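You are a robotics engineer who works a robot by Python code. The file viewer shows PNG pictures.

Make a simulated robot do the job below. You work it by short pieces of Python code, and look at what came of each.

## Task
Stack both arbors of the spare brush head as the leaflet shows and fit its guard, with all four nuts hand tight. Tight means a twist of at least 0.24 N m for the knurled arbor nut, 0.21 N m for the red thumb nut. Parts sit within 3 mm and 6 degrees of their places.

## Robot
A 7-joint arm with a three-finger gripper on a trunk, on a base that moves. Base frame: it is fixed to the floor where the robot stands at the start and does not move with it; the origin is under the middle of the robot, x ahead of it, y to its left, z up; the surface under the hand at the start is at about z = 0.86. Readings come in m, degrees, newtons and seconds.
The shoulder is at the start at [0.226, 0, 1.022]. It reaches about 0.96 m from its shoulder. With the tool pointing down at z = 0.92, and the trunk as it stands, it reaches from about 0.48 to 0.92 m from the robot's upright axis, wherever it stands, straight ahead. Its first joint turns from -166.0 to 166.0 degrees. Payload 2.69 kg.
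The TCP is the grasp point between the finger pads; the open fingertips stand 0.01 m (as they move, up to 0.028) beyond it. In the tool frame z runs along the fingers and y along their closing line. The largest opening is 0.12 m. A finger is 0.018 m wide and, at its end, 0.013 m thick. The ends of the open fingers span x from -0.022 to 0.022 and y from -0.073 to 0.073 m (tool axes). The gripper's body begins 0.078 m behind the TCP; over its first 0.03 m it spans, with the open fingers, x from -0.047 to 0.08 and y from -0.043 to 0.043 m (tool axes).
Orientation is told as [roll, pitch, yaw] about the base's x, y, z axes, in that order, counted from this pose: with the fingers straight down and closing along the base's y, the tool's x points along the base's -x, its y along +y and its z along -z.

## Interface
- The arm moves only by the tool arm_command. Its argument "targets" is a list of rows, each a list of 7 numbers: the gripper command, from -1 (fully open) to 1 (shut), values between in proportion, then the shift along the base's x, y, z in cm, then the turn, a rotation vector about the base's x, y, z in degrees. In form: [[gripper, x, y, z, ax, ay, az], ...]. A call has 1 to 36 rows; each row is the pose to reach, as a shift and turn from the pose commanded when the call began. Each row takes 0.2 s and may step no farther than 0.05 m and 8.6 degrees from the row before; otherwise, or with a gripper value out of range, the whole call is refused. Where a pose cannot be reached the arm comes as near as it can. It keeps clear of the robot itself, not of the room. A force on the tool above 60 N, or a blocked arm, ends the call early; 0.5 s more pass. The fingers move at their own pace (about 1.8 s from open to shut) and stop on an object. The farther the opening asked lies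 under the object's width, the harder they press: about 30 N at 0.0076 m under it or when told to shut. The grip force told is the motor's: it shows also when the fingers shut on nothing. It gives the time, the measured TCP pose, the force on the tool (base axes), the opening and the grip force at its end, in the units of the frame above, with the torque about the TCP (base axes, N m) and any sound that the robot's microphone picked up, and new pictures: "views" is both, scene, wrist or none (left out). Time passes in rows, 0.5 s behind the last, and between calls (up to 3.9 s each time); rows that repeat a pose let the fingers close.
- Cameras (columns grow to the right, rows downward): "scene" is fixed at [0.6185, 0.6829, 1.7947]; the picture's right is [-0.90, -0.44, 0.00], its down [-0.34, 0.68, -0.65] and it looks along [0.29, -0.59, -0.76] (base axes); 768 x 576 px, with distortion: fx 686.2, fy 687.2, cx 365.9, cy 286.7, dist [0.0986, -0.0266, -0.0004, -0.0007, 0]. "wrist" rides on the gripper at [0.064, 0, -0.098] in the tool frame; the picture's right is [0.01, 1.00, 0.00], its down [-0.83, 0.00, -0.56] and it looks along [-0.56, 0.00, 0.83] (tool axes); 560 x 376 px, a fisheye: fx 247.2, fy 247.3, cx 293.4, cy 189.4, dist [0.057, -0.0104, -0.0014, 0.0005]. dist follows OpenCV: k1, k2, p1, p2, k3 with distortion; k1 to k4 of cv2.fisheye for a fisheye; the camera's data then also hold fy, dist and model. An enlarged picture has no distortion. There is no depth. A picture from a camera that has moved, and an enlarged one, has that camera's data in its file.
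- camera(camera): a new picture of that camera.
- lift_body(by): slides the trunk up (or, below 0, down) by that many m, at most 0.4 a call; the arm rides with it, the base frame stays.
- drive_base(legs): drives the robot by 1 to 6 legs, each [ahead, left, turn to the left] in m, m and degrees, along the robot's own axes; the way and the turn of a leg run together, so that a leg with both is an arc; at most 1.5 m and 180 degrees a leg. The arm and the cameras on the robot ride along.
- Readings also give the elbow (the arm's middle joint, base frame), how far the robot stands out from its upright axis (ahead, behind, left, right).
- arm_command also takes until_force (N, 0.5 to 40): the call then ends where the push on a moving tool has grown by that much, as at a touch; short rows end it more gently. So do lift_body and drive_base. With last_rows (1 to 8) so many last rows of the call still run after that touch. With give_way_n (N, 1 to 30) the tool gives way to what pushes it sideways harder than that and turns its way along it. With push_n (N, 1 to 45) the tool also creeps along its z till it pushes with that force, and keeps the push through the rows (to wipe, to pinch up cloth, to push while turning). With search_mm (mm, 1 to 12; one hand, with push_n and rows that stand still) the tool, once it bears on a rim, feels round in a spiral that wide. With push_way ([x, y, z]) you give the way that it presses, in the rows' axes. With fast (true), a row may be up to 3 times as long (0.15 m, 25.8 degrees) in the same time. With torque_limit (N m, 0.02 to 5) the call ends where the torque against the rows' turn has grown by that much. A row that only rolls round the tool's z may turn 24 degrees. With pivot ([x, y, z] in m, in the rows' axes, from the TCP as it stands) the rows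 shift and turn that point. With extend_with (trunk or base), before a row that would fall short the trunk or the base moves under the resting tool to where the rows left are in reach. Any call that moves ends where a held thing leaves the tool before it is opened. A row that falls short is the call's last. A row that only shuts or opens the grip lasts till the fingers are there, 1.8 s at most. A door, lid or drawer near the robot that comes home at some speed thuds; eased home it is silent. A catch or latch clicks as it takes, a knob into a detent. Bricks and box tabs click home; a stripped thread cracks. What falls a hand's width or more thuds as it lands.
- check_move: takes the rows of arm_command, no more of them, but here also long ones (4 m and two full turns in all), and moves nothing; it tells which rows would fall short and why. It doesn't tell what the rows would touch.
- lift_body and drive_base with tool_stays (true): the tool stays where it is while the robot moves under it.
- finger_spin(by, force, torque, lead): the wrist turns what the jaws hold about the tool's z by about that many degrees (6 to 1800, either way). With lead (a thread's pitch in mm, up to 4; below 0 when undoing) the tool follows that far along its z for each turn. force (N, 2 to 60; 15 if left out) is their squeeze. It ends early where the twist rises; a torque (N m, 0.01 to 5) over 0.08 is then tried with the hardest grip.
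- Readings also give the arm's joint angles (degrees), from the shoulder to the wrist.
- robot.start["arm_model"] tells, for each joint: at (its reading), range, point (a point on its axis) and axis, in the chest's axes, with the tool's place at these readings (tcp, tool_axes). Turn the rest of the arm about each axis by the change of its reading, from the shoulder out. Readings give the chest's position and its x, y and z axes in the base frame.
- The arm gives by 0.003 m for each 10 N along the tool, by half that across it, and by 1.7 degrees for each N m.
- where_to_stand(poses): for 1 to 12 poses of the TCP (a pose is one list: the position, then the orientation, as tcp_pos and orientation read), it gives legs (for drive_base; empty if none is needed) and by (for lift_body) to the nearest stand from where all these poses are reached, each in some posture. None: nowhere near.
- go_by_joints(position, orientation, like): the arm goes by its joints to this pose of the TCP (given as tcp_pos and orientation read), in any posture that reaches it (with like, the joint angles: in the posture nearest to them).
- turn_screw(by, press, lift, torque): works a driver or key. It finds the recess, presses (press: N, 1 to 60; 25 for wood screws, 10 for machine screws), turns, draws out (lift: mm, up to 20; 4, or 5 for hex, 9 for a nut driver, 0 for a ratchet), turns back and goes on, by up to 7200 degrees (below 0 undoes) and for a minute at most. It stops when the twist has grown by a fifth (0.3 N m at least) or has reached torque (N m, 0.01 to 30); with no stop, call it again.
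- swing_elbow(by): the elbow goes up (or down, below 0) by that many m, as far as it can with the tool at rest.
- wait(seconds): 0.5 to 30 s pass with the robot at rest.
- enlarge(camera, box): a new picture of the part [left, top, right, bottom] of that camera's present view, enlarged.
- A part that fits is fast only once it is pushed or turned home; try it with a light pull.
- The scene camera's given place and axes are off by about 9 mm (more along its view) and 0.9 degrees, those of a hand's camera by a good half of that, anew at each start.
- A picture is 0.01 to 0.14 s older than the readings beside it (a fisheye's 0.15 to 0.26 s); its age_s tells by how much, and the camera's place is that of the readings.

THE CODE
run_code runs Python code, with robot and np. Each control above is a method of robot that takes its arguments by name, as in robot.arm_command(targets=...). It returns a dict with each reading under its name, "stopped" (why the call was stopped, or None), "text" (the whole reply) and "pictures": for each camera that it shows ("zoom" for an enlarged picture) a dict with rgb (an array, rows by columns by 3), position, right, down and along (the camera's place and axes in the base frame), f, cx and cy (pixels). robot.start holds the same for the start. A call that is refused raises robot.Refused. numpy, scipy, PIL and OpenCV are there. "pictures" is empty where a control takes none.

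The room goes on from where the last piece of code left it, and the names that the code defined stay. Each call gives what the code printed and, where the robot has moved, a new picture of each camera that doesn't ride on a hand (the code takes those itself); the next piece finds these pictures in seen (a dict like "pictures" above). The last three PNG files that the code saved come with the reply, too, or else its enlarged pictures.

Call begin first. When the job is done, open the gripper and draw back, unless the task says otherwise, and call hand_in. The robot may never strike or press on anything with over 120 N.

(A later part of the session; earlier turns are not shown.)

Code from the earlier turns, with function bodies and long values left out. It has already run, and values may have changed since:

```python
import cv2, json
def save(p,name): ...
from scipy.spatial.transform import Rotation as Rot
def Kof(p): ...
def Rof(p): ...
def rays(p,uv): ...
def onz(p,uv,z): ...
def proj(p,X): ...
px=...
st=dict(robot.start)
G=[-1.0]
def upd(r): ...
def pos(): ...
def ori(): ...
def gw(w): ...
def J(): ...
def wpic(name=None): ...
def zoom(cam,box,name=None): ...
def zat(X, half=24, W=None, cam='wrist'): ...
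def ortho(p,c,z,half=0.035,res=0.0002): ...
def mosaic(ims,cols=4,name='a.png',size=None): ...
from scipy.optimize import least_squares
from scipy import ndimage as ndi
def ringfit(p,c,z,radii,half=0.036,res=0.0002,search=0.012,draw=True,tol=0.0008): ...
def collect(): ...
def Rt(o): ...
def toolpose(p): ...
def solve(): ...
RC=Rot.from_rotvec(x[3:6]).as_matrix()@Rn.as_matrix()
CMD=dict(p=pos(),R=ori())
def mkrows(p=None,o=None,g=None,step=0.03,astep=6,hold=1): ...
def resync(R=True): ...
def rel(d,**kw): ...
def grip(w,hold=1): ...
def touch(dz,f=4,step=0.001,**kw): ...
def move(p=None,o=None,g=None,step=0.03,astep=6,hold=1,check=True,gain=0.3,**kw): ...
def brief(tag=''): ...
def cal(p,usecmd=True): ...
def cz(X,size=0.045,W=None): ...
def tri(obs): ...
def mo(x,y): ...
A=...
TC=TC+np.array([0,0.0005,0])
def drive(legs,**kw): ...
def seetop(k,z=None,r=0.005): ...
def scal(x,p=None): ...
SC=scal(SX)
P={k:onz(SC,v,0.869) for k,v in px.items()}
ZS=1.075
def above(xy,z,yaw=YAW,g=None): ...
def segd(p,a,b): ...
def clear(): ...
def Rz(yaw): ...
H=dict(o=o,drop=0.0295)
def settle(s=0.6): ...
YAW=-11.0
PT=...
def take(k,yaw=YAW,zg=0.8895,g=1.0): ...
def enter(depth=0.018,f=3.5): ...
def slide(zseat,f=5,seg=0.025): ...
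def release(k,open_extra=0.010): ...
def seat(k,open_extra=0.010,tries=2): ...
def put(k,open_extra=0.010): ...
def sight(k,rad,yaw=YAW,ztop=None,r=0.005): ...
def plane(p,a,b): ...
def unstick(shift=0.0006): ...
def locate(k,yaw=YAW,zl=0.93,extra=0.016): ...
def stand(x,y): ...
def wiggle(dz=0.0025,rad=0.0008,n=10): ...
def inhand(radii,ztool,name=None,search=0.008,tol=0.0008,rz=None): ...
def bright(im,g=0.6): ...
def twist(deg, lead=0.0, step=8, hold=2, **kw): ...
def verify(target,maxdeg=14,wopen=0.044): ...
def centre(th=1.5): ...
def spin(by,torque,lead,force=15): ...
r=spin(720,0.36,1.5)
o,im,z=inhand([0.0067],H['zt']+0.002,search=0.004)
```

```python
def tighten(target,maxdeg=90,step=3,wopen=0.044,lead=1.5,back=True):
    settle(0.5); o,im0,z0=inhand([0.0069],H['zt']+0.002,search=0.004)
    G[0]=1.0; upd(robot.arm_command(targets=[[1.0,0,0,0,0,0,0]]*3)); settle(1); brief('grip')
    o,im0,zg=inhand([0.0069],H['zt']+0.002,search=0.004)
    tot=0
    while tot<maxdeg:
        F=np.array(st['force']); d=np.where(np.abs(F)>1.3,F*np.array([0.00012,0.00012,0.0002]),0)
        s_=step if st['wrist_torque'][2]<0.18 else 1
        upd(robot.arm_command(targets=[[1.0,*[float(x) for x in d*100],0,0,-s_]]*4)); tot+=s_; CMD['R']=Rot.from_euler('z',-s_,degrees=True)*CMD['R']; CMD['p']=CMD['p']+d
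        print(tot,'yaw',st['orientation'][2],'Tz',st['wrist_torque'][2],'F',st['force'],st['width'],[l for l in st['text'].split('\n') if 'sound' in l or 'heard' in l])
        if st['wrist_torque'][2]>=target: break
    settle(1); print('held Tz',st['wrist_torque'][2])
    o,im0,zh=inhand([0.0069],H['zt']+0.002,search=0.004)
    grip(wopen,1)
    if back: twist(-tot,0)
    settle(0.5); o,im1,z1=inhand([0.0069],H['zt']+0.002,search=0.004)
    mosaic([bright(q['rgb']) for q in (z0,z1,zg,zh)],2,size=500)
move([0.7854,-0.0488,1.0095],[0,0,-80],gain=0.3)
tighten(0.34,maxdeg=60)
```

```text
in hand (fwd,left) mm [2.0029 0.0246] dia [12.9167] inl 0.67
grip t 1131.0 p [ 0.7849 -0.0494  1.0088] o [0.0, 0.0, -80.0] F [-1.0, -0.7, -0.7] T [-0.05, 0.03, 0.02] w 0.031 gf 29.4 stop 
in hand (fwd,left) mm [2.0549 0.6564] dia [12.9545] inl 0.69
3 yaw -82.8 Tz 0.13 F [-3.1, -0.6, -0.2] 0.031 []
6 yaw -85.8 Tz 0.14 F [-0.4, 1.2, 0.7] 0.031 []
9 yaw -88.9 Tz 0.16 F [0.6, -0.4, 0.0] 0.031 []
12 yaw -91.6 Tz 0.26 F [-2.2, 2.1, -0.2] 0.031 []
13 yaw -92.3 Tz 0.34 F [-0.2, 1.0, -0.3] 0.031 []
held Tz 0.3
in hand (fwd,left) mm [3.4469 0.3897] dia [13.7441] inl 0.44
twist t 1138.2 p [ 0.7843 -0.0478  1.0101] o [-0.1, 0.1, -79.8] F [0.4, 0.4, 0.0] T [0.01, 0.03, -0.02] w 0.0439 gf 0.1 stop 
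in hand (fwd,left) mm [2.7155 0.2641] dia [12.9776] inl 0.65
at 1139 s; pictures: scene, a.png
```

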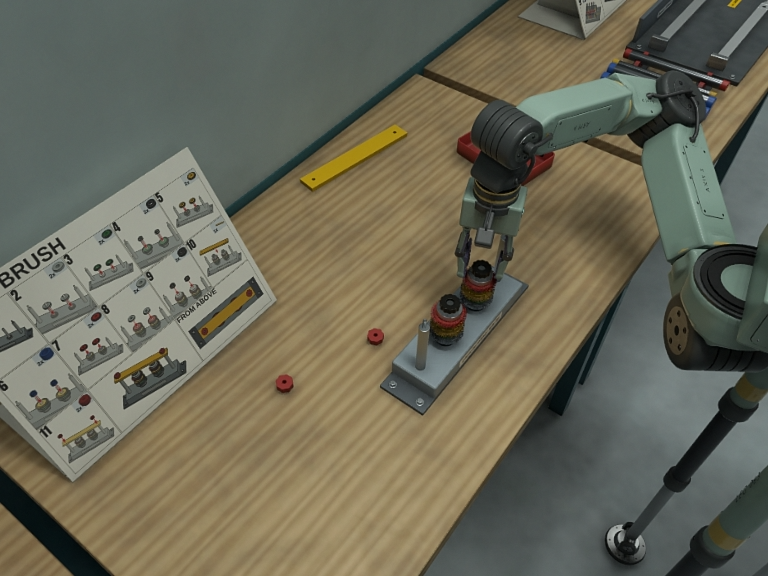

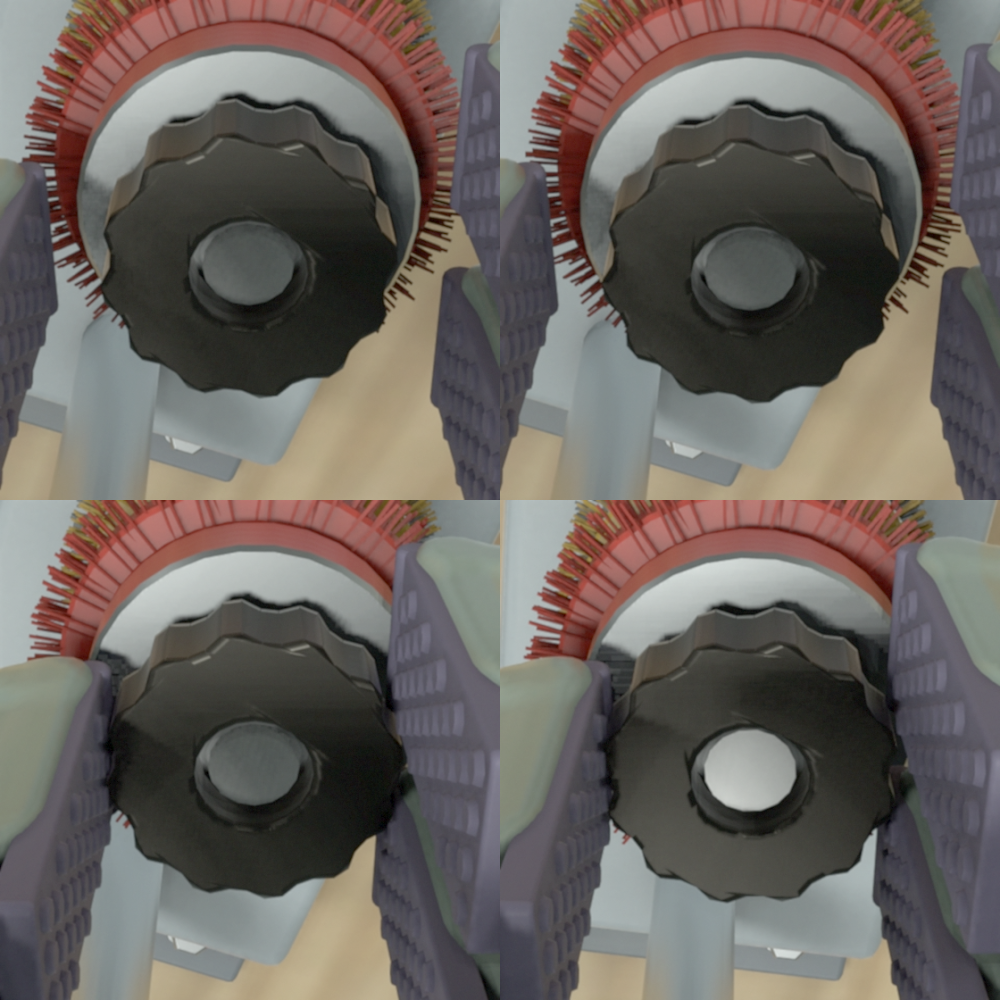

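```python
def nutangle(zt,R=0.0158,nl=12,show=None):
    o,im,z=inhand_q([0.0066],zt)
    res=0.0001; I=ortho(z,[o[0],o[1]],-zt,0.022,res).astype(np.float32); I=cv2.GaussianBlur(I,(0,0),1.5); m=(I.shape[0]-1)/2
    th=np.radians(np.arange(-62,62.1,1)); rr=np.arange(R-0.003,R+0.0025,0.00005)
    xs=m-np.sin(th)[:,None]*rr/res; ys=m-np.cos(th)[:,None]*rr/res
    v=np.stack([ndi.map_coordinates(I[...,c],[ys,xs],order=1) for c in range(3)],-1)
    g=np.linalg.norm(np.gradient(v,axis=1),axis=-1); r=rr[g.argmax(1)]*1e3
    M=np.c_[np.ones(len(th)),np.cos(th),np.sin(th),np.cos(nl*th),np.sin(nl*th)]
    s=least_squares(lambda x:M@x-r,np.linalg.lstsq(M,r,rcond=None)[0],loss='soft_l1',f_scale=0.15).x
    ph=np.degrees(np.arctan2(s[4],s[3]))/nl; a=(ph+st['orientation'][2])%(360/nl)
    print('lobe angle (world, ccw) %.1f  amp %.2f  rms %.2f'%(a,np.hypot(s[3],s[4]),np.std(M@s-r)))
    return a,z
import io,contextlib
def inhand_q(radii,zt):
    with contextlib.redirect_stdout(io.StringIO()): return inhand(radii,zt,search=0.005)
def stroke(deg=24,step=2,wopen=0.044,limit=0.5,R=0.0158,nl=12,zt=0.0155):
    G[0]=1.0; upd(robot.arm_command(targets=[[1.0,0,0,0,0,0,0]]*3)); Ts=[]; tot=0
    while tot<deg:
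        F=np.array(st['force']); d=np.where(np.abs(F)>2,F*np.array([0.0001,0.0001,0.0002]),0)
        upd(robot.arm_command(targets=[[1.0,*[float(x) for x in d*100],0,0,-step]])); tot+=step; CMD['R']=Rot.from_euler('z',-step,degrees=True)*CMD['R']; CMD['p']=CMD['p']+d
        Ts.append(st['wrist_torque'][2])
        for l in st['text'].split('\n'):
            if any(w in l for w in('sound','heard','crack','click')): print(l)
        if Ts[-1]>=limit: break
    print('Tz',Ts); grip(wopen,1); twist_q(-tot)
def twist_q(d):
    with contextlib.redirect_stdout(io.StringIO()): twist(d,0,step=20)
a,z=nutangle(0.0155)
for i in range(3):
    move([0.7852,-0.0488,1.0095],[0,0,-80+4*i],gain=0.3); stroke(20); move([0.7852,-0.0488,1.0095],[0,0,-80],gain=0.3); settle(0.5); a,z=nutangle(0.0155)
save(z,'a.png')
```

```text
lobe angle (world, ccw) 14.6  amp 0.62  rms 0.06
Tz [0.24, 0.26, 0.31, 0.29, 0.21, 0.26, 0.38, 0.4, 0.11, 0.24]
lobe angle (world, ccw) 14.7  amp 0.61  rms 0.05
Tz [0.26, 0.27, 0.24, 0.29, 0.27, 0.34, 0.26, 0.28, 0.38, 0.45]
lobe angle (world, ccw) 14.7  amp 0.62  rms 0.06
Tz [0.25, 0.25, 0.29, 0.24, 0.31, 0.24, 0.27, 0.25, 0.28, 0.29]
lobe angle (world, ccw) 14.7  amp 0.62  rms 0.06
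at 1168 s; pictures: scene, a.png
```

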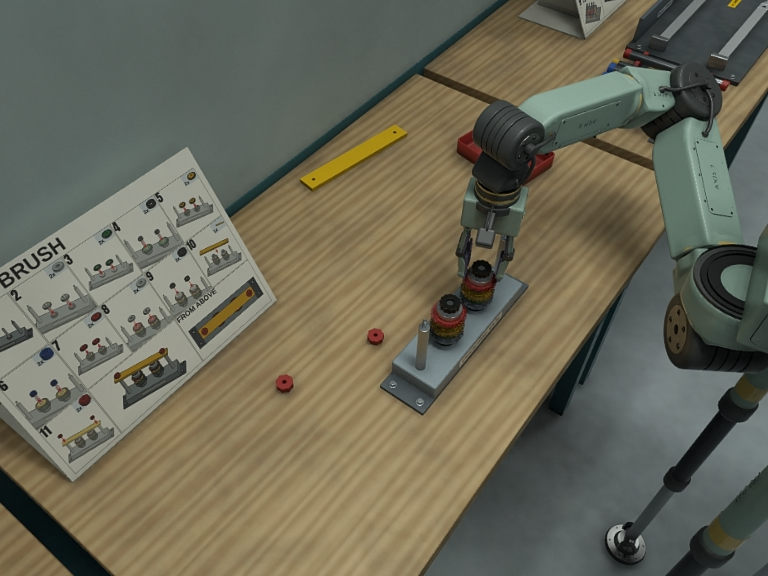

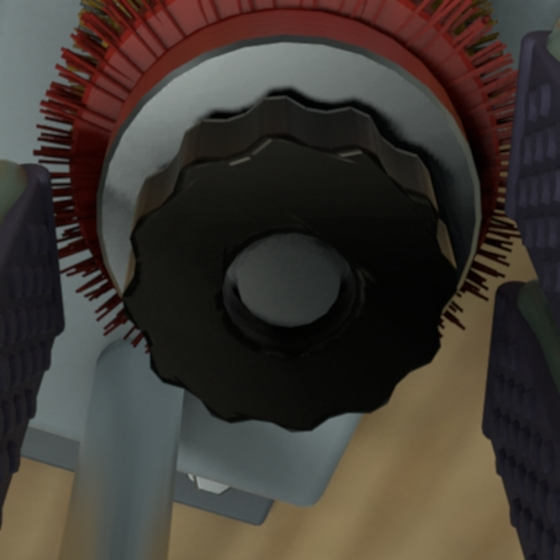

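```python
move([*CMD['p'][:2],ZS]); above([0.8031,0.0396],1.04,-80); move([0.8031,0.0396,1.0095],[0,0,-80],until_force=5); settle(0.5); brief()
a,z=nutangle(0.0155)
for i in range(3):
    move([0.8031,0.0396,1.0095],[0,0,-80+4*i],gain=0.3); stroke(20); move([0.8031,0.0396,1.0095],[0,0,-80],gain=0.3); settle(0.5); a,z=nutangle(0.0155)
save(z,'a.png')
```

```text
t 1173.1 p [0.8028 0.0398 1.0079] o [-0.2, 0.2, -80.1] F [0.2, 0.8, -0.6] T [-0.02, 0.01, -0.03] w 0.0439 gf 0.1 stop 
lobe angle (world, ccw) 22.2  amp 0.65  rms 0.84
Tz [0.26, 0.29, 0.29, 0.38, 0.43, 0.17, 0.17, 0.26, 0.26, 0.29]
lobe angle (world, ccw) 21.9  amp 0.67  rms 0.86
Tz [0.22, 0.28, 0.3, 0.22, 0.3, 0.33, 0.4, 0.14, 0.21, 0.29]
lobe angle (world, ccw) 22.5  amp 0.63  rms 0.87
Tz [0.25, 0.26, 0.23, 0.27, 0.33, 0.27, 0.33, 0.37, 0.43, 0.12]
lobe angle (world, ccw) 22.6  amp 0.63  rms 0.91
at 1202 s; pictures: scene, a.png
```

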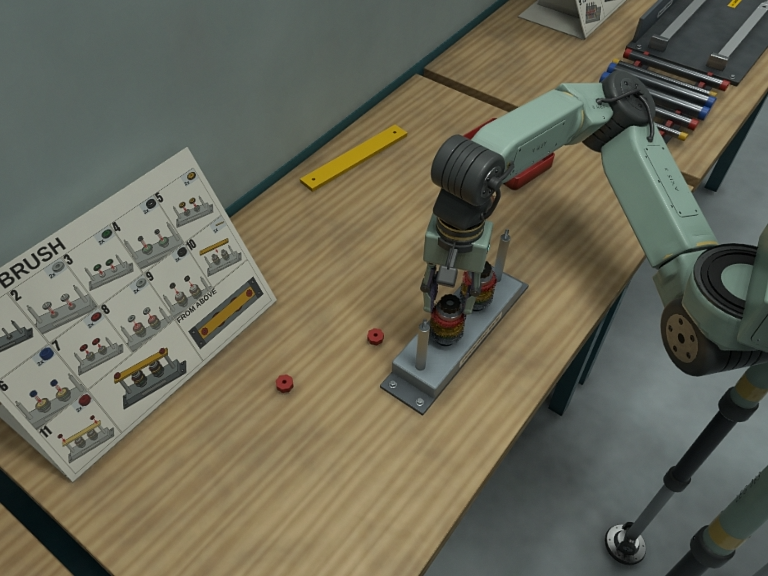

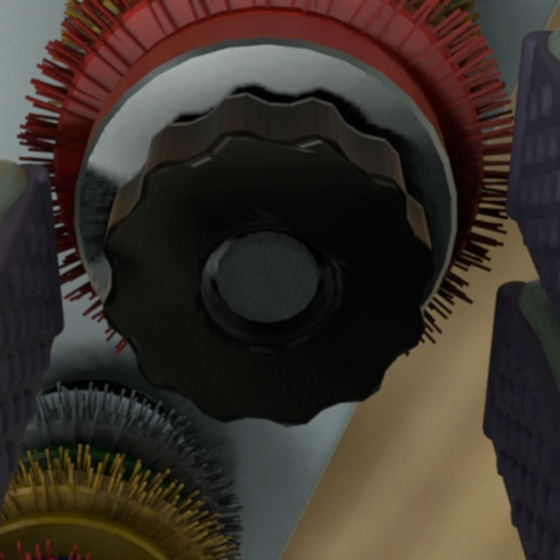

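```python
move([*CMD['p'][:2],ZS]); above([0.70,0.01],ZS,YAW,g=-1)
for p,o in [([0.70,0.01,0.99],[0,-20,YAW]),([0.70,0.01,1.0],[0,-10,YAW]),([0.69,0.01,0.99],[0,0,YAW])]:
    t=robot.check_move(targets=mkrows(p,o))['text']; print(t)
    if 'every row' in t: move(p,o,until_force=5); break
settle(); J(); brief()
ims=[cv2.rotate(bright(cz([*A[k],0.955],0.05)['rgb'],0.75),cv2.ROTATE_180) for k in ('a1','a2')]; mosaic(ims,2)
ims=[cv2.rotate(bright(cz([*A[k],0.985],0.022)['rgb'],0.75),cv2.ROTATE_180) for k in ('a1','a2')]; mosaic(ims,2,'b.png')
```

```text
every row is in reach
J [58.8, 108.7, -46.9, 146.5, -63.1, 100.8, -74.6] elbow [0.6433, -0.3312, 1.1542] base [0.2203, -0.0585, -0.2] chest [0.3486, -0.0595, 1.0162]
 t 1209.9 p [0.7003 0.0113 0.9908] o [0.3, -19.7, -11.0] F [0.9, -0.3, -0.7] T [0.04, 0.02, 0.01] w 0.1194 gf 0.0 stop
at 1210 s; pictures: scene, a.png, b.png
```

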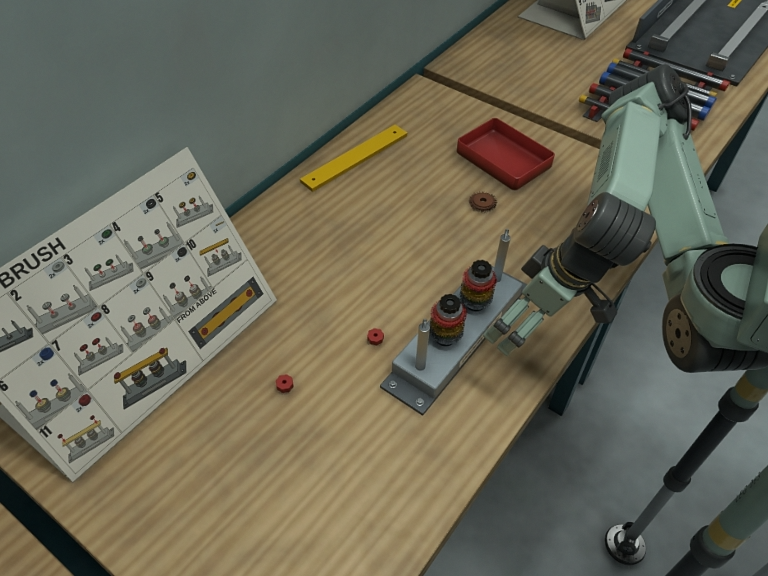

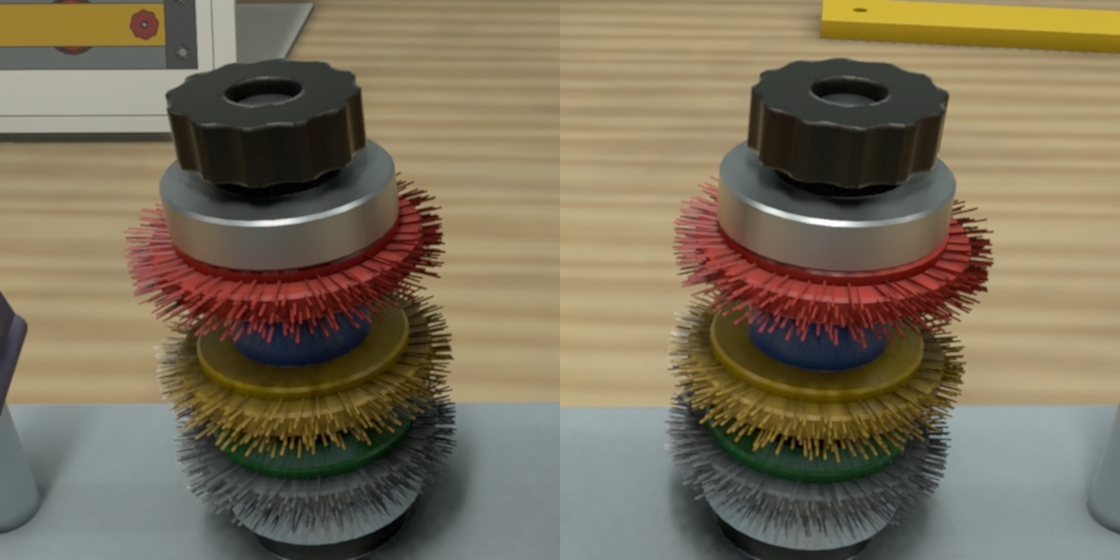

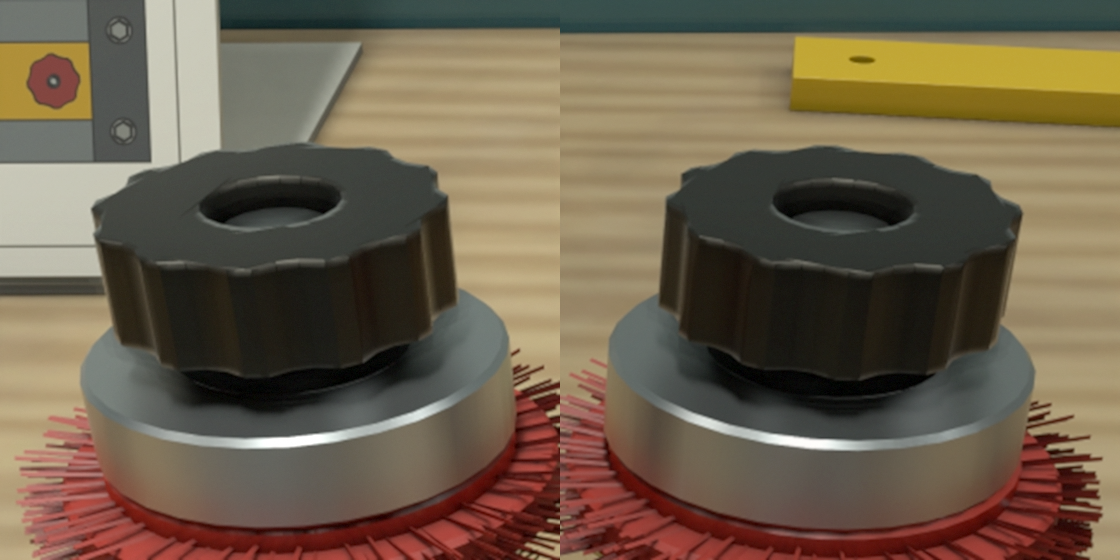

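```python
move([0.70,0.01,ZS],[0,0,YAW])
PV=[]
for k,yaw,dx in [('pa',-11,0.05),('pa',-11,0.0),('pa',-101,0.05),('pa',-101,-0.03),('pb',-101,-0.03),('pb',-101,0.05),('pb',-11,0.05),('pb',-11,0.0)]:
    above(A[k]+Rz(yaw)@[dx,0],1.06,yaw); settle()
    z=cz([*A[k],1.01],0.018); PV.append((k,yaw,dx,z))
mosaic([v[3]['rgb'] for v in PV],4,size=300)
```

```text
at 1238 s; pictures: scene, a.png
```

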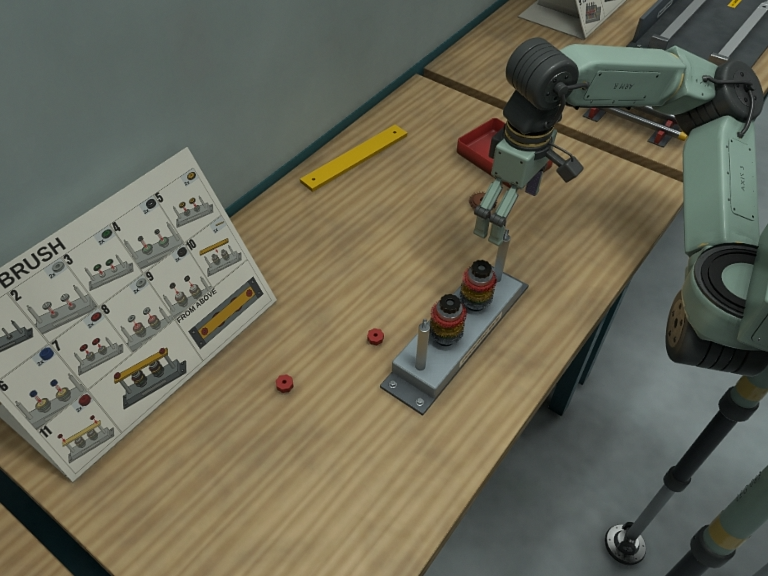

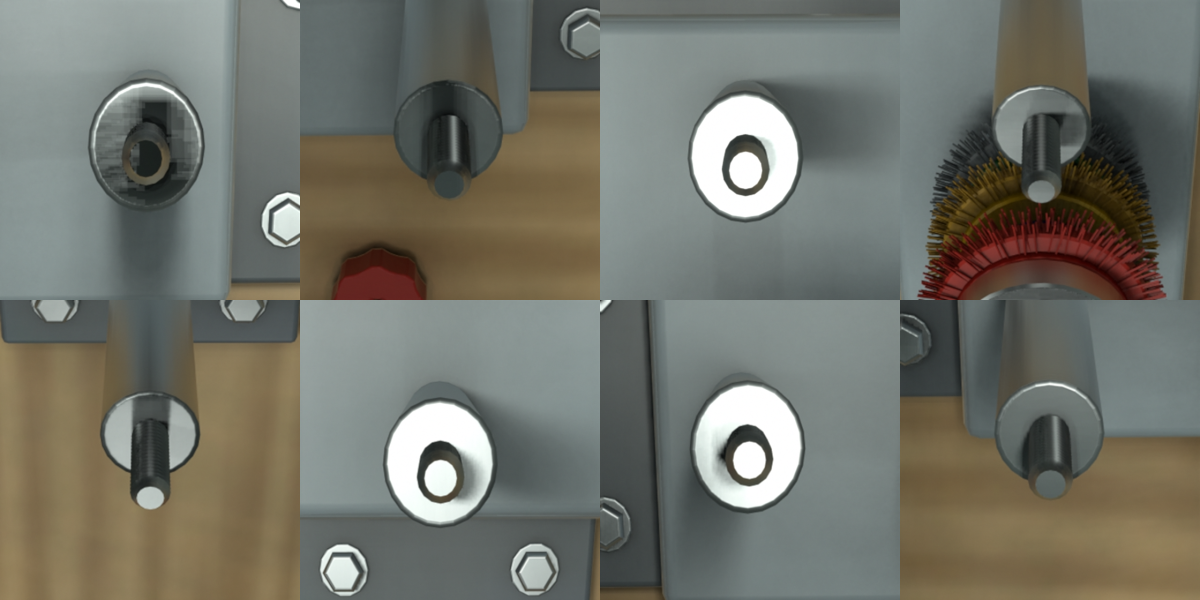

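```python
def mo2(x,y):
    i=int(y//300)*4+int(x//300); return (PV[i][3],((x%300+.5)*560/300-.5,(y%300+.5)*560/300-.5))
tips=[(146,158),(450,185),(745.5,170),(1041.5,190),(150.5,497.5),(440.5,478.5),(749.5,460),(1050.5,485)]
shs=[(146,145),(448,131),(745,155),(1041,127),(150.5,433),(440.5,462),(748,447),(1050,431)]
for nm,L in (('tip',tips),('shoulder',shs)):
    for k,sl in (('pa',slice(0,4)),('pb',slice(4,8))): print(nm,k,tri([mo2(*u) for u in L[sl]]))
for i,u in enumerate(tips): print(PV[i][:3],onz(*mo2(*u),1.023))
above([0.85,-0.25],ZS,-110); stand(0.35,-0.2)
GH=dict(gh1=onz(SC,px['gh1'],0.87)+[0,0.003,0],gh2=onz(SC,px['gh2'],0.87)+[0,0.005,0]); print(GH)
ims=[]
for k in GH:
    above(GH[k][:2]+Rz(-110)@[0.03,0],0.95,-110,g=gw(0.06)); settle(); J()
    c=np.r_[GH[k][:2],0.87]; z=cz(c,0.03); C,rr,inl,im=ringfit(z,c,0.87,[0.0037],half=0.03,res=0.00012,search=0.008); print(k,C,rr*2,inl); ims.append(im); GH[k]=C
mosaic(ims,2); d=GH['gh1']-GH['gh2']; print(np.linalg.norm(d),np.degrees(np.arctan2(d[1],d[0])))
```

```text
tip pa (array([0.816 , 0.1085, 1.0217]), array([0.3807, 0.5412, 0.1777, 0.5004]))
tip pb (array([ 0.7721, -0.1173,  1.0231]), array([0.6954, 0.6998, 0.3797, 0.4108]))
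shoulder pa (array([0.8159, 0.1085, 1.0033]), array([0.498 , 0.4388, 0.3278, 0.3459]))
shoulder pb (array([ 0.772 , -0.1172,  1.0046]), array([0.8477, 0.4508, 0.4448, 0.4767]))
('pa', -11, 0.05) [0.8156 0.1083 1.023 ]
('pa', -11, 0.0) [0.816  0.1085 1.023 ]
('pa', -101, 0.05) [0.8161 0.1084 1.023 ]
('pa', -101, -0.03) [0.8159 0.1098 1.023 ]
('pb', -101, -0.03) [ 0.7728 -0.1175  1.023 ]
('pb', -101, 0.05) [ 0.7717 -0.1179  1.023 ]
('pb', -11, 0.05) [ 0.7718 -0.1171  1.023 ]
('pb', -11, 0.0) [ 0.7721 -0.1169  1.023 ]
drive t 1244.1 p [ 0.9819 -0.3878  1.0749] o [-0.2, -0.1, -109.9] F [-0.1, 0.4, 0.2] T [0.01, 0.04, -0.02] w 0.1194 gf 0.1 stop 
J [80.0, 114.9, -66.6, 96.0, -61.2, 108.5, -44.1] elbow [0.6646, -0.509, 1.1812] base [0.3483, -0.1948, -0.1] chest [0.478, -0.1979, 1.0173]
{'gh1': array([ 1.2052, -0.2281,  0.87  ]), 'gh2': array([ 1.1233, -0.4451,  0.87  ])}
J [40.1, 107.2, -88.4, 66.3, -74.8, 98.2, -42.5] elbow [0.8649, -0.3914, 1.1247] base [0.3486, -0.1952, -0.1] chest [0.4782, -0.1982, 1.0173]
gh1 [ 1.2052 -0.2324  0.87  ] [0.008] 1.0
J [64.7, 105.7, -84.9, 71.9, -76.5, 99.4, -61.0] elbow [0.7588, -0.4968, 1.1164] base [0.3486, -0.1952, -0.1] chest [0.4782, -0.1982, 1.0173]
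gh2 [ 1.1243 -0.4477  0.87  ] [0.0079] 1.0
0.2299684536714217 69.39839259690041
at 1254 s; pictures: scene, a.png
```

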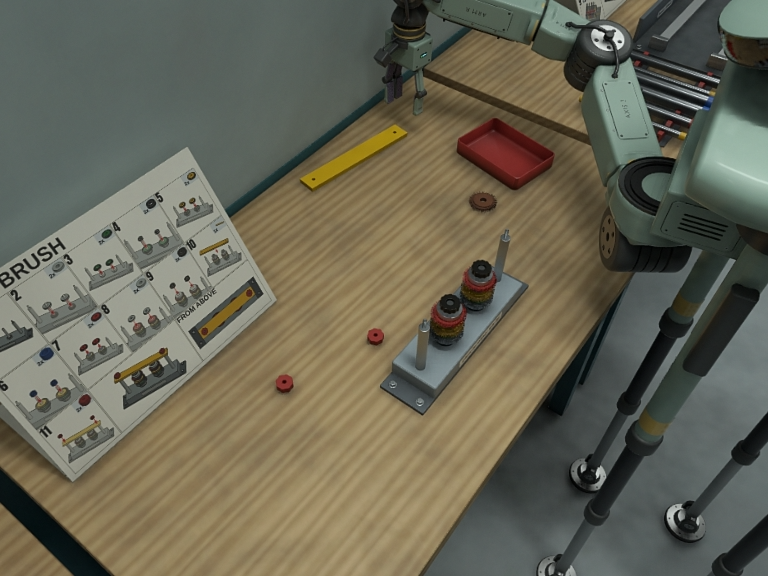

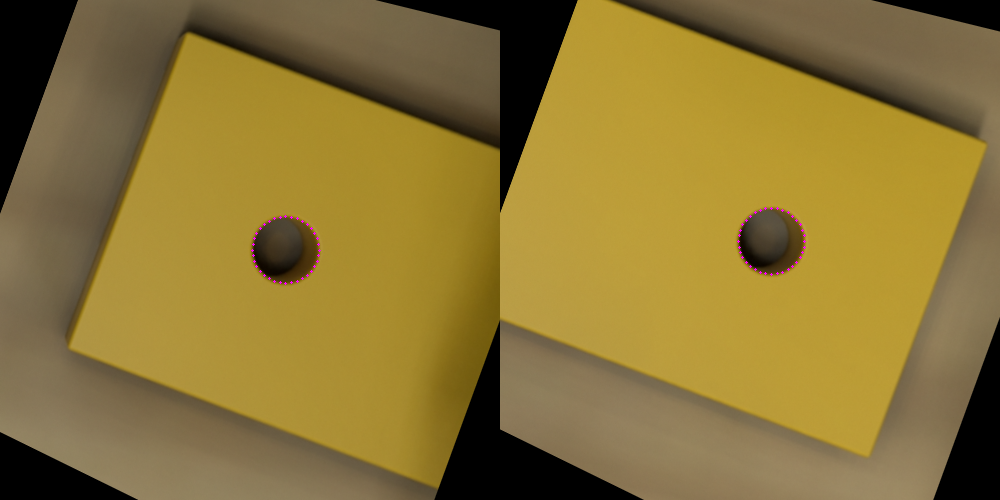

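```python
A['pa']=np.array([0.816,0.1085]); A['pb']=np.array([0.772,-0.1173]); ZP=1.0225
gc=0.5*(GH['gh1']+GH['gh2']); gy=69.4-180
move([gc[0],gc[1],0.93],[0,0,gy]); move([gc[0],gc[1],0.905],[0,0,gy])
r=move([gc[0],gc[1],0.8893],step=0.003,until_force=4); brief(); clear()
G[0]=1.0; upd(robot.arm_command(targets=[[1.0,0,0,0,0,0,0]]*3)); settle(0.5); brief('gripped')
Tg=cal(wpic())['T']; zp=Tg[2]; H['drop']=zp-0.86; H['zt']=zp-0.87
def tpic(c,half):
    W=wpic(); F=np.diag([-1.,1,-1])
    def totool(p):
        q=dict(p); q['position']=F@TC; M=F@RC; q['right'],q['down'],q['along']=M.T; return q
    return totool(zat(c,half,totool(W)))
def ghole():
    c=np.array([0.115,0,-H['zt']]); z=tpic(c,32); C,rr,inl,im=ringfit(z,c,c[2],[0.004],half=0.025,res=0.00012,search=0.009); print('far hole in tool',C*1e3,rr*2e3,inl); return C,im,z
print('centre in tool',Rz(-gy)@(gc-Tg)[:2]*1e3)
C0_,im0,z=ghole()
rel([0,0,0.025],step=0.005); settle(1); brief('lifted')
C1_,im1,z=ghole(); mosaic([im0,im1],2); wpic('b.png')
```

```text
t 1257.7 p [ 1.1635 -0.3403  0.8881] o [0.0, -0.1, -110.9] F [-0.5, 0.1, -0.2] T [0.02, 0.02, 0.0] w 0.0596 gf 0.0 stop 
arm axis to pins 0.197 elbow [ 0.82   -0.4536  1.0915]
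gripped t 1259.6 p [ 1.1635 -0.3404  0.8879] o [-0.1, -0.1, -110.5] F [-0.2, -0.2, -0.1] T [-0.02, 0.05, -0.01] w 0.04 gf 29.9 stop 
centre in tool [-0.1999  0.4027]
far hole in tool [118.3288  -0.0879 -18.5746] [8.0517] 1.0
lifted t 1262.0 p [ 1.1643 -0.3405  0.9155] o [-0.1, -0.1, -110.5] F [-0.5, 0.2, -0.8] T [0.01, -0.01, -0.03] w 0.04 gf 30.1 stop 
far hole in tool [118.3261  -0.0617 -18.5746] [8.0403] 0.9861111111111112
at 1262 s; pictures: scene, a.png, b.png
```

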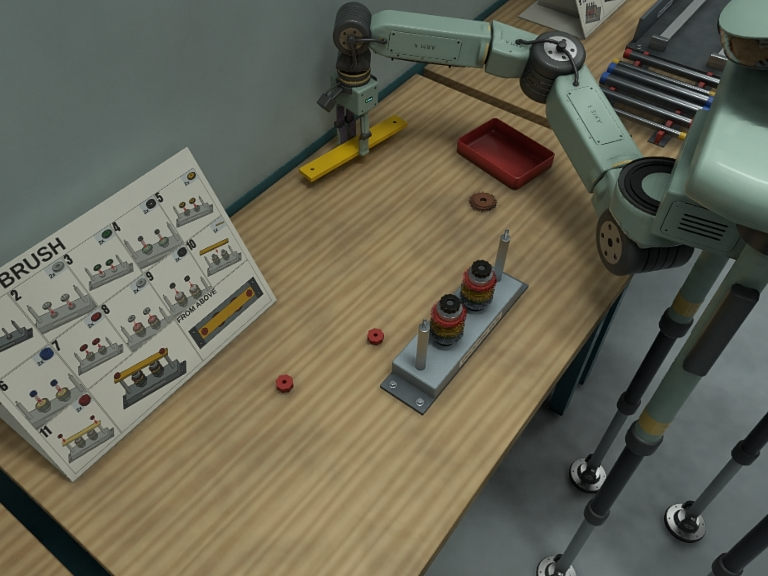

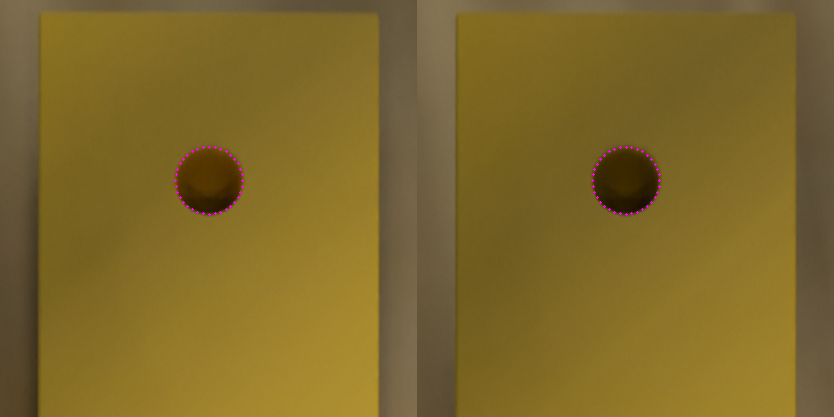

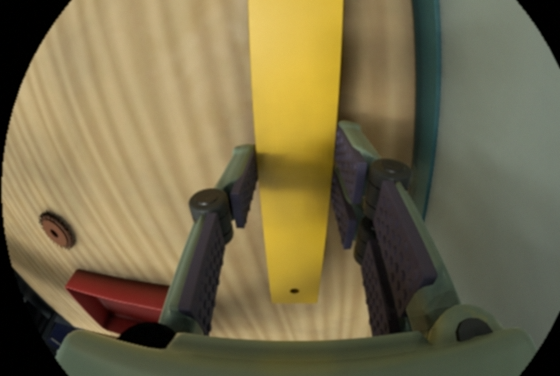

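```python
H['zt']=H['drop']-0.012
def gedges(x):
    c=np.array([x,0,-H['zt']]); z=tpic(c,60); res=0.0001; im=ortho(z,c,c[2],0.026,res).astype(float); n=im.shape[0]
    pr=im[n//2-40:n//2+40].mean(0); g=np.linalg.norm(np.gradient(ndi.gaussian_filter1d(pr,1,axis=0),axis=0),axis=1)
    l=g[:n//2-150].argmax(); r_=n//2+150+g[n//2+150:].argmax(); yl,yr=-(l-(n-1)/2)*res,-(r_-(n-1)/2)*res
    print('x',x,'centre %.2f width %.2f'%((yl+yr)*500,(yl-yr)*1e3)); return (yl+yr)/2
e=[gedges(x) for x in (-0.06,-0.04,0.06,0.11)]; ghole()
move([1.10,-0.33,0.98],step=0.02); above([0.99,-0.25],ZS,-101); stand(0.22,-0.06)
mid=0.5*(A['pa']+A['pb']); GY=78.97-180
move([mid[0],mid[1],ZS],[0,0,GY],step=0.02); move([mid[0],mid[1],ZP+H['drop']+0.006],[0,0,GY],step=0.01); settle(); brief()
e=[gedges(x) for x in (-0.06,0.11)]; C,im,z=ghole()
wpic('b.png'); u=proj(SC,[*A['pa'],1.02]); zoom('scene',[u[0]-45,u[1]-40,u[0]+45,u[1]+40],'a.png')
```

```text
x -0.06 centre 0.15 width 40.20
x -0.04 centre 0.15 width 40.20
x 0.06 centre -0.05 width 40.00
x 0.11 centre -0.05 width 40.20
far hole in tool [115.1761  -0.1164 -16.5746] [7.8882] 1.0
drive t 1268.1 p [ 0.8603 -0.1142  1.0755] o [0.1, -0.1, -100.7] F [0.2, 0.1, -1.5] T [-0.04, 0.01, -0.04] w 0.04 gf 29.6 stop 
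J [67.5, 118.0, -65.7, 101.9, -56.6, 105.1, -34.1] elbow [0.5957, -0.3384, 1.2015] base [0.2217, -0.0621, 0.1] chest [0.3478, -0.0623, 1.0163]
 t 1271.5 p [ 0.7933 -0.0045  1.0571] o [0.0, 0.0, -101.2] F [0.9, -0.4, -1.7] T [0.01, -0.02, 0.03] w 0.04 gf 29.7 stop 
x -0.06 centre 0.30 width 39.90
x 0.11 centre -0.10 width 39.90
far hole in tool [115.0325  -0.0619 -16.5746] [7.7071] 1.0
at 1272 s; pictures: scene, b.png, a.png
```

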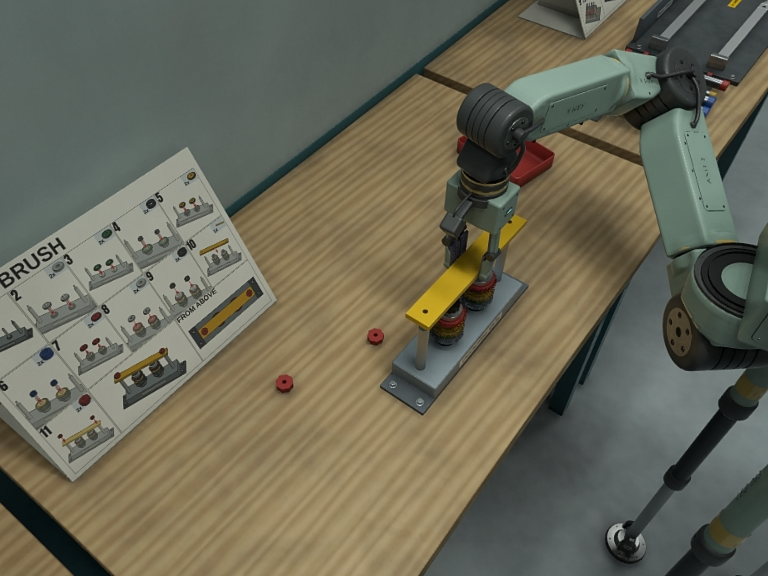

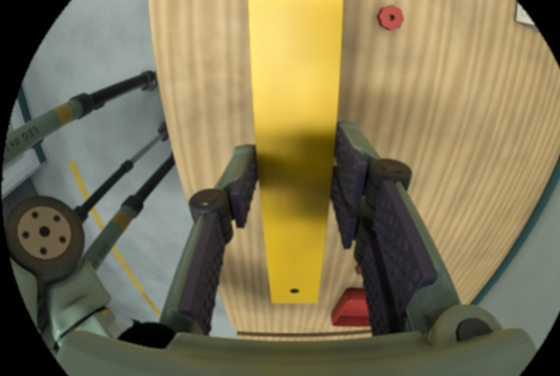

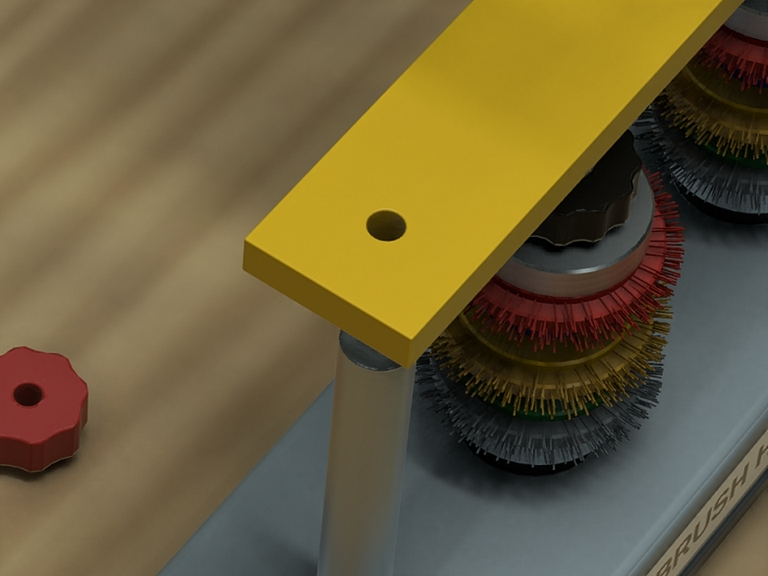

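```python
move([mid[0]-0.0002,mid[1],ZP+H['drop']+0.003],[0,0,GY+0.08],step=0.01,gain=0.2); brief()
r=touch(0.014,f=2.5,step=0.0007,gain=0); brief(); print('underside',CMD['p'][2]-H['drop'])
if not r['stopped']:
    r=touch(0.012,f=4,step=0.0007,gain=0); brief(); print('underside',CMD['p'][2]-H['drop'])
settle(0.5); C,im,z=ghole(); save(z,'b.png'); zoom('scene',[u[0]-45,u[1]-40,u[0]+45,u[1]+40],'a.png')
```

```text
t 1272.2 p [ 0.795  -0.0041  1.054 ] o [-0.2, 0.1, -100.8] F [0.3, -0.4, -1.3] T [0.0, -0.02, 0.01] w 0.04 gf 29.8 stop 
 t 1276.4 p [ 0.7936 -0.0062  1.0395] o [-0.1, 0.1, -100.8] F [-0.2, -0.8, -1.2] T [0.01, -0.02, 0.02] w 0.04 gf 30.3 stop 
underside 1.011485077166224
 t 1280.8 p [ 0.7937 -0.004   1.0279] o [0.1, -0.2, -100.7] F [-0.5, -0.3, 0.3] T [-0.08, 0.0, -0.03] w 0.04 gf 29.7 stop stopped in row 18: the force on the tool changed by as much 
underside 0.9993253858311201
far hole in tool [115.514   -0.0034 -16.5746] [8.0933] 0.5694444444444444
at 1281 s; pictures: scene, b.png, a.png
```

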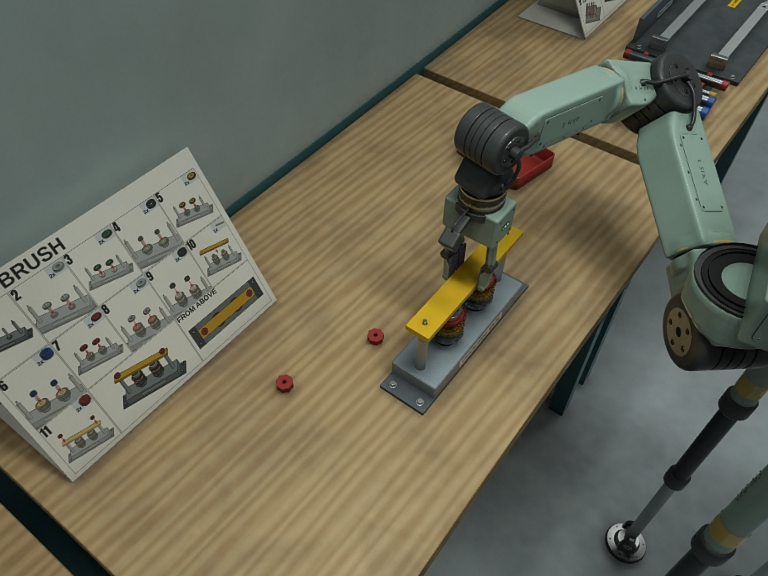

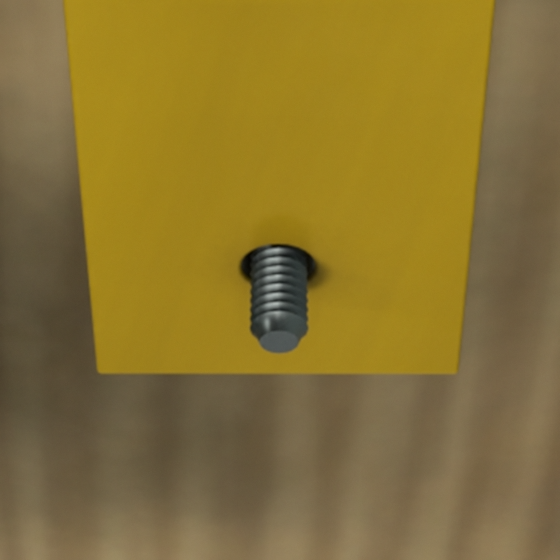

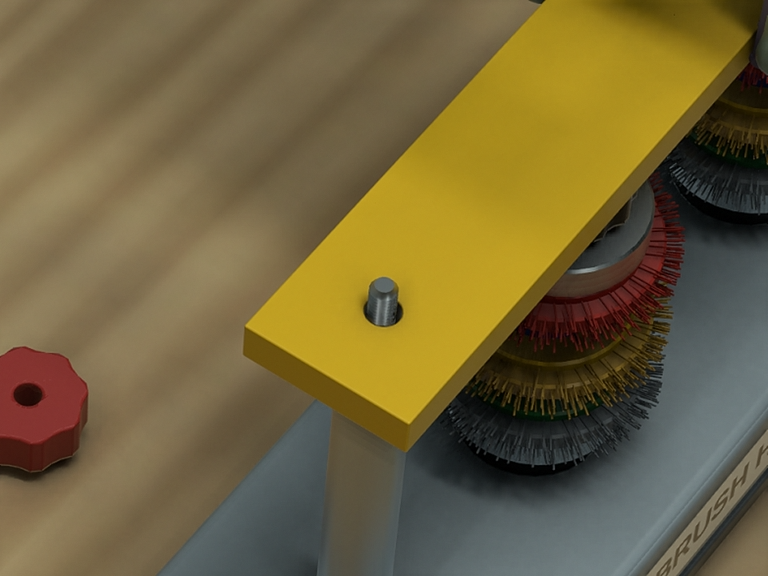

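```python
grip(0.056,1); brief(); move([*CMD['p'][:2],ZS],step=0.015,until_force=6); brief()
above([0.70,0.10],ZS,YAW,g=-1)
ims=[]
for k,y in (('pa',0.13),('pb',-0.10)):
    x=0.70 if k=='pa' else 0.675
    p,o=[x,y,0.99],[0,-20,YAW]
    t=robot.check_move(targets=mkrows(p,o))['text']; print(t)
    if 'every row' not in t: p,o=[x+0.01,y,1.02],[0,-5,YAW]
    move(p,o,until_force=5); settle(); brief()
    ims.append(cv2.rotate(bright(cz([*A[k],1.005],0.03)['rgb'],0.8),cv2.ROTATE_180))
mosaic(ims,2)
```

```text
t 1282.3 p [ 0.794  -0.0054  1.0293] o [0.1, -0.1, -100.7] F [-0.3, -0.2, -0.6] T [-0.04, -0.04, -0.01] w 0.0564 gf 0.1 stop 
 t 1284.7 p [ 0.7937 -0.006   1.0779] o [0.0, -0.1, -100.7] F [1.0, 0.4, 0.0] T [0.01, 0.01, -0.02] w 0.0564 gf 0.2 stop 
every row is in reach
 t 1292.6 p [0.6995 0.1293 0.9915] o [0.2, -20.0, -11.0] F [0.3, -0.3, -0.4] T [-0.01, -0.04, 0.01] w 0.1195 gf 0.0 stop 
would fall short: row 4, 5, 6, 7, 8, 9 (row 4: joint 4 at its end (1 is at the shoulder); short by 0.008 m and 0.0 degrees; the last pose is in reach with the trunk moved by -0.05 m; with extend_with the robot looks for a place from which the rows are in reach)
 t 1302.9 p [ 0.6832 -0.0984  1.0208] o [0.0, -5.0, -10.9] F [0.1, 0.2, 0.8] T [-0.02, 0.0, 0.0] w 0.1195 gf 0.0 stop
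at 1303 s; pictures: scene, a.png
```

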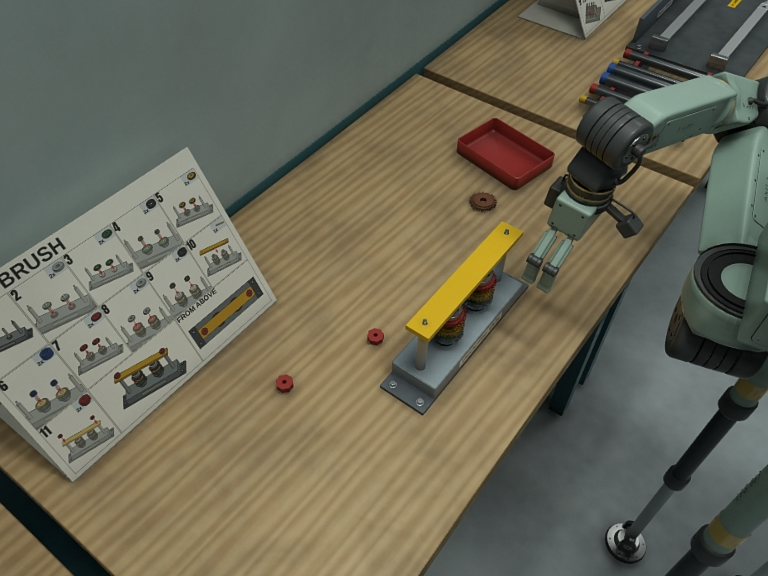

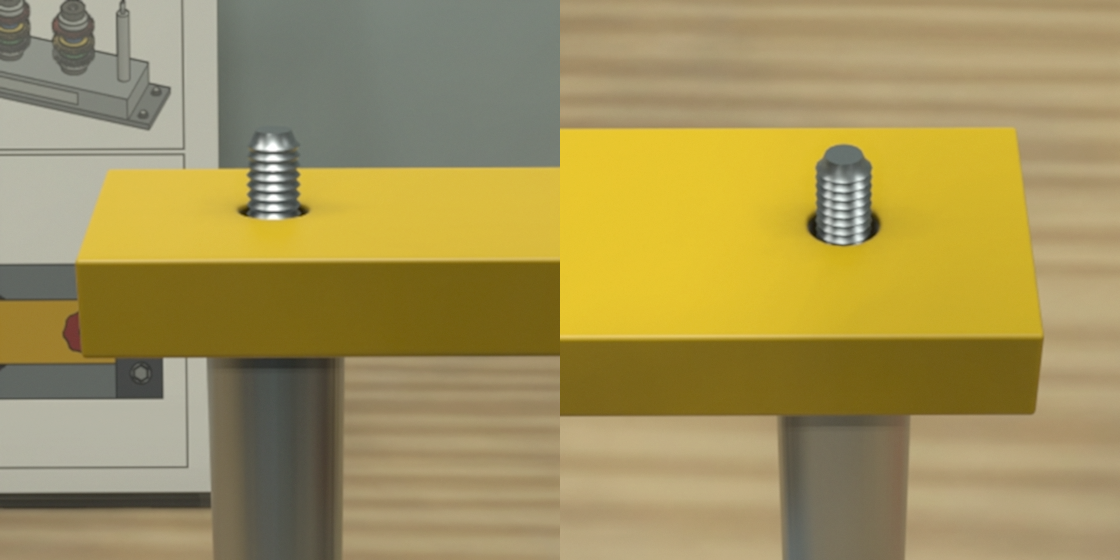

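```python
def clear():
    sh=np.array(st['chest position'])+0.1*np.array(st['chest axes'][0]); el=np.array(st['elbow']); wr=pos()+[0,0,0.235]
    uu=(A['pa']-A['pb'])/0.23; nn=np.array([uu[1],-uu[0]])
    tops=[np.r_[A['pa'],1.028],np.r_[A['pb'],1.028]]+[np.r_[A['pb']+uu*s+nn*w,1.013] for s in np.linspace(-0.02,0.25,10) for w in(-0.02,0.02)]
    d=min(min(segd(t,sh,el),segd(t,el,wr)) for t in tops); print('arm axis to head %.3f'%d,'elbow',el); return d
move([0.69,-0.1,ZS],[0,0,YAW])
PT['t']=dict(radii=[0.0036],t=0.014,D=0.029)
P['t1']=onz(SC,px['t1'],0.874)+[0.001,0.002,0]; P['t2']=onz(SC,px['t2'],0.874)+[0.001,0.002,0]; print(P['t1'],P['t2'])
above(P['t1'],1.0,-101,g=gw(0.046)); clear(); move([*P['t1'][:2],0.935],until_force=5); settle(); brief(); clear(); J()
c=np.r_[P['t1'][:2],0.874]; z=cz(c,0.025)
C,rr,inl,im=ringfit(z,c,0.874,[0.0036],half=0.026,res=0.0001,search=0.008); print(C,rr*2,inl); mosaic([bright(im,0.8),bright(z['rgb'],0.8)],2,size=520)
```

```text
[0.9165 0.0666 0.874 ] [1.0035 0.2139 0.874 ]
arm axis to head 0.160 elbow [ 0.7257 -0.2369  1.1664]
 t 1311.6 p [0.9164 0.0669 0.9351] o [0.0, 0.3, -101.0] F [-0.3, -0.2, -0.4] T [-0.02, -0.05, 0.0] w 0.046 gf 0.1 stop 
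arm axis to head 0.125 elbow [ 0.731  -0.247   1.1378]
J [38.6, 108.9, -82.4, 101.6, -69.9, 93.0, -14.0] elbow [0.731, -0.247, 1.1378] base [0.2213, -0.0617, 0.1] chest [0.3469, -0.0621, 1.0164]
[0.9127 0.0666 0.874 ] [0.007] 0.7777777777777778
at 1312 s; pictures: scene, a.png
```

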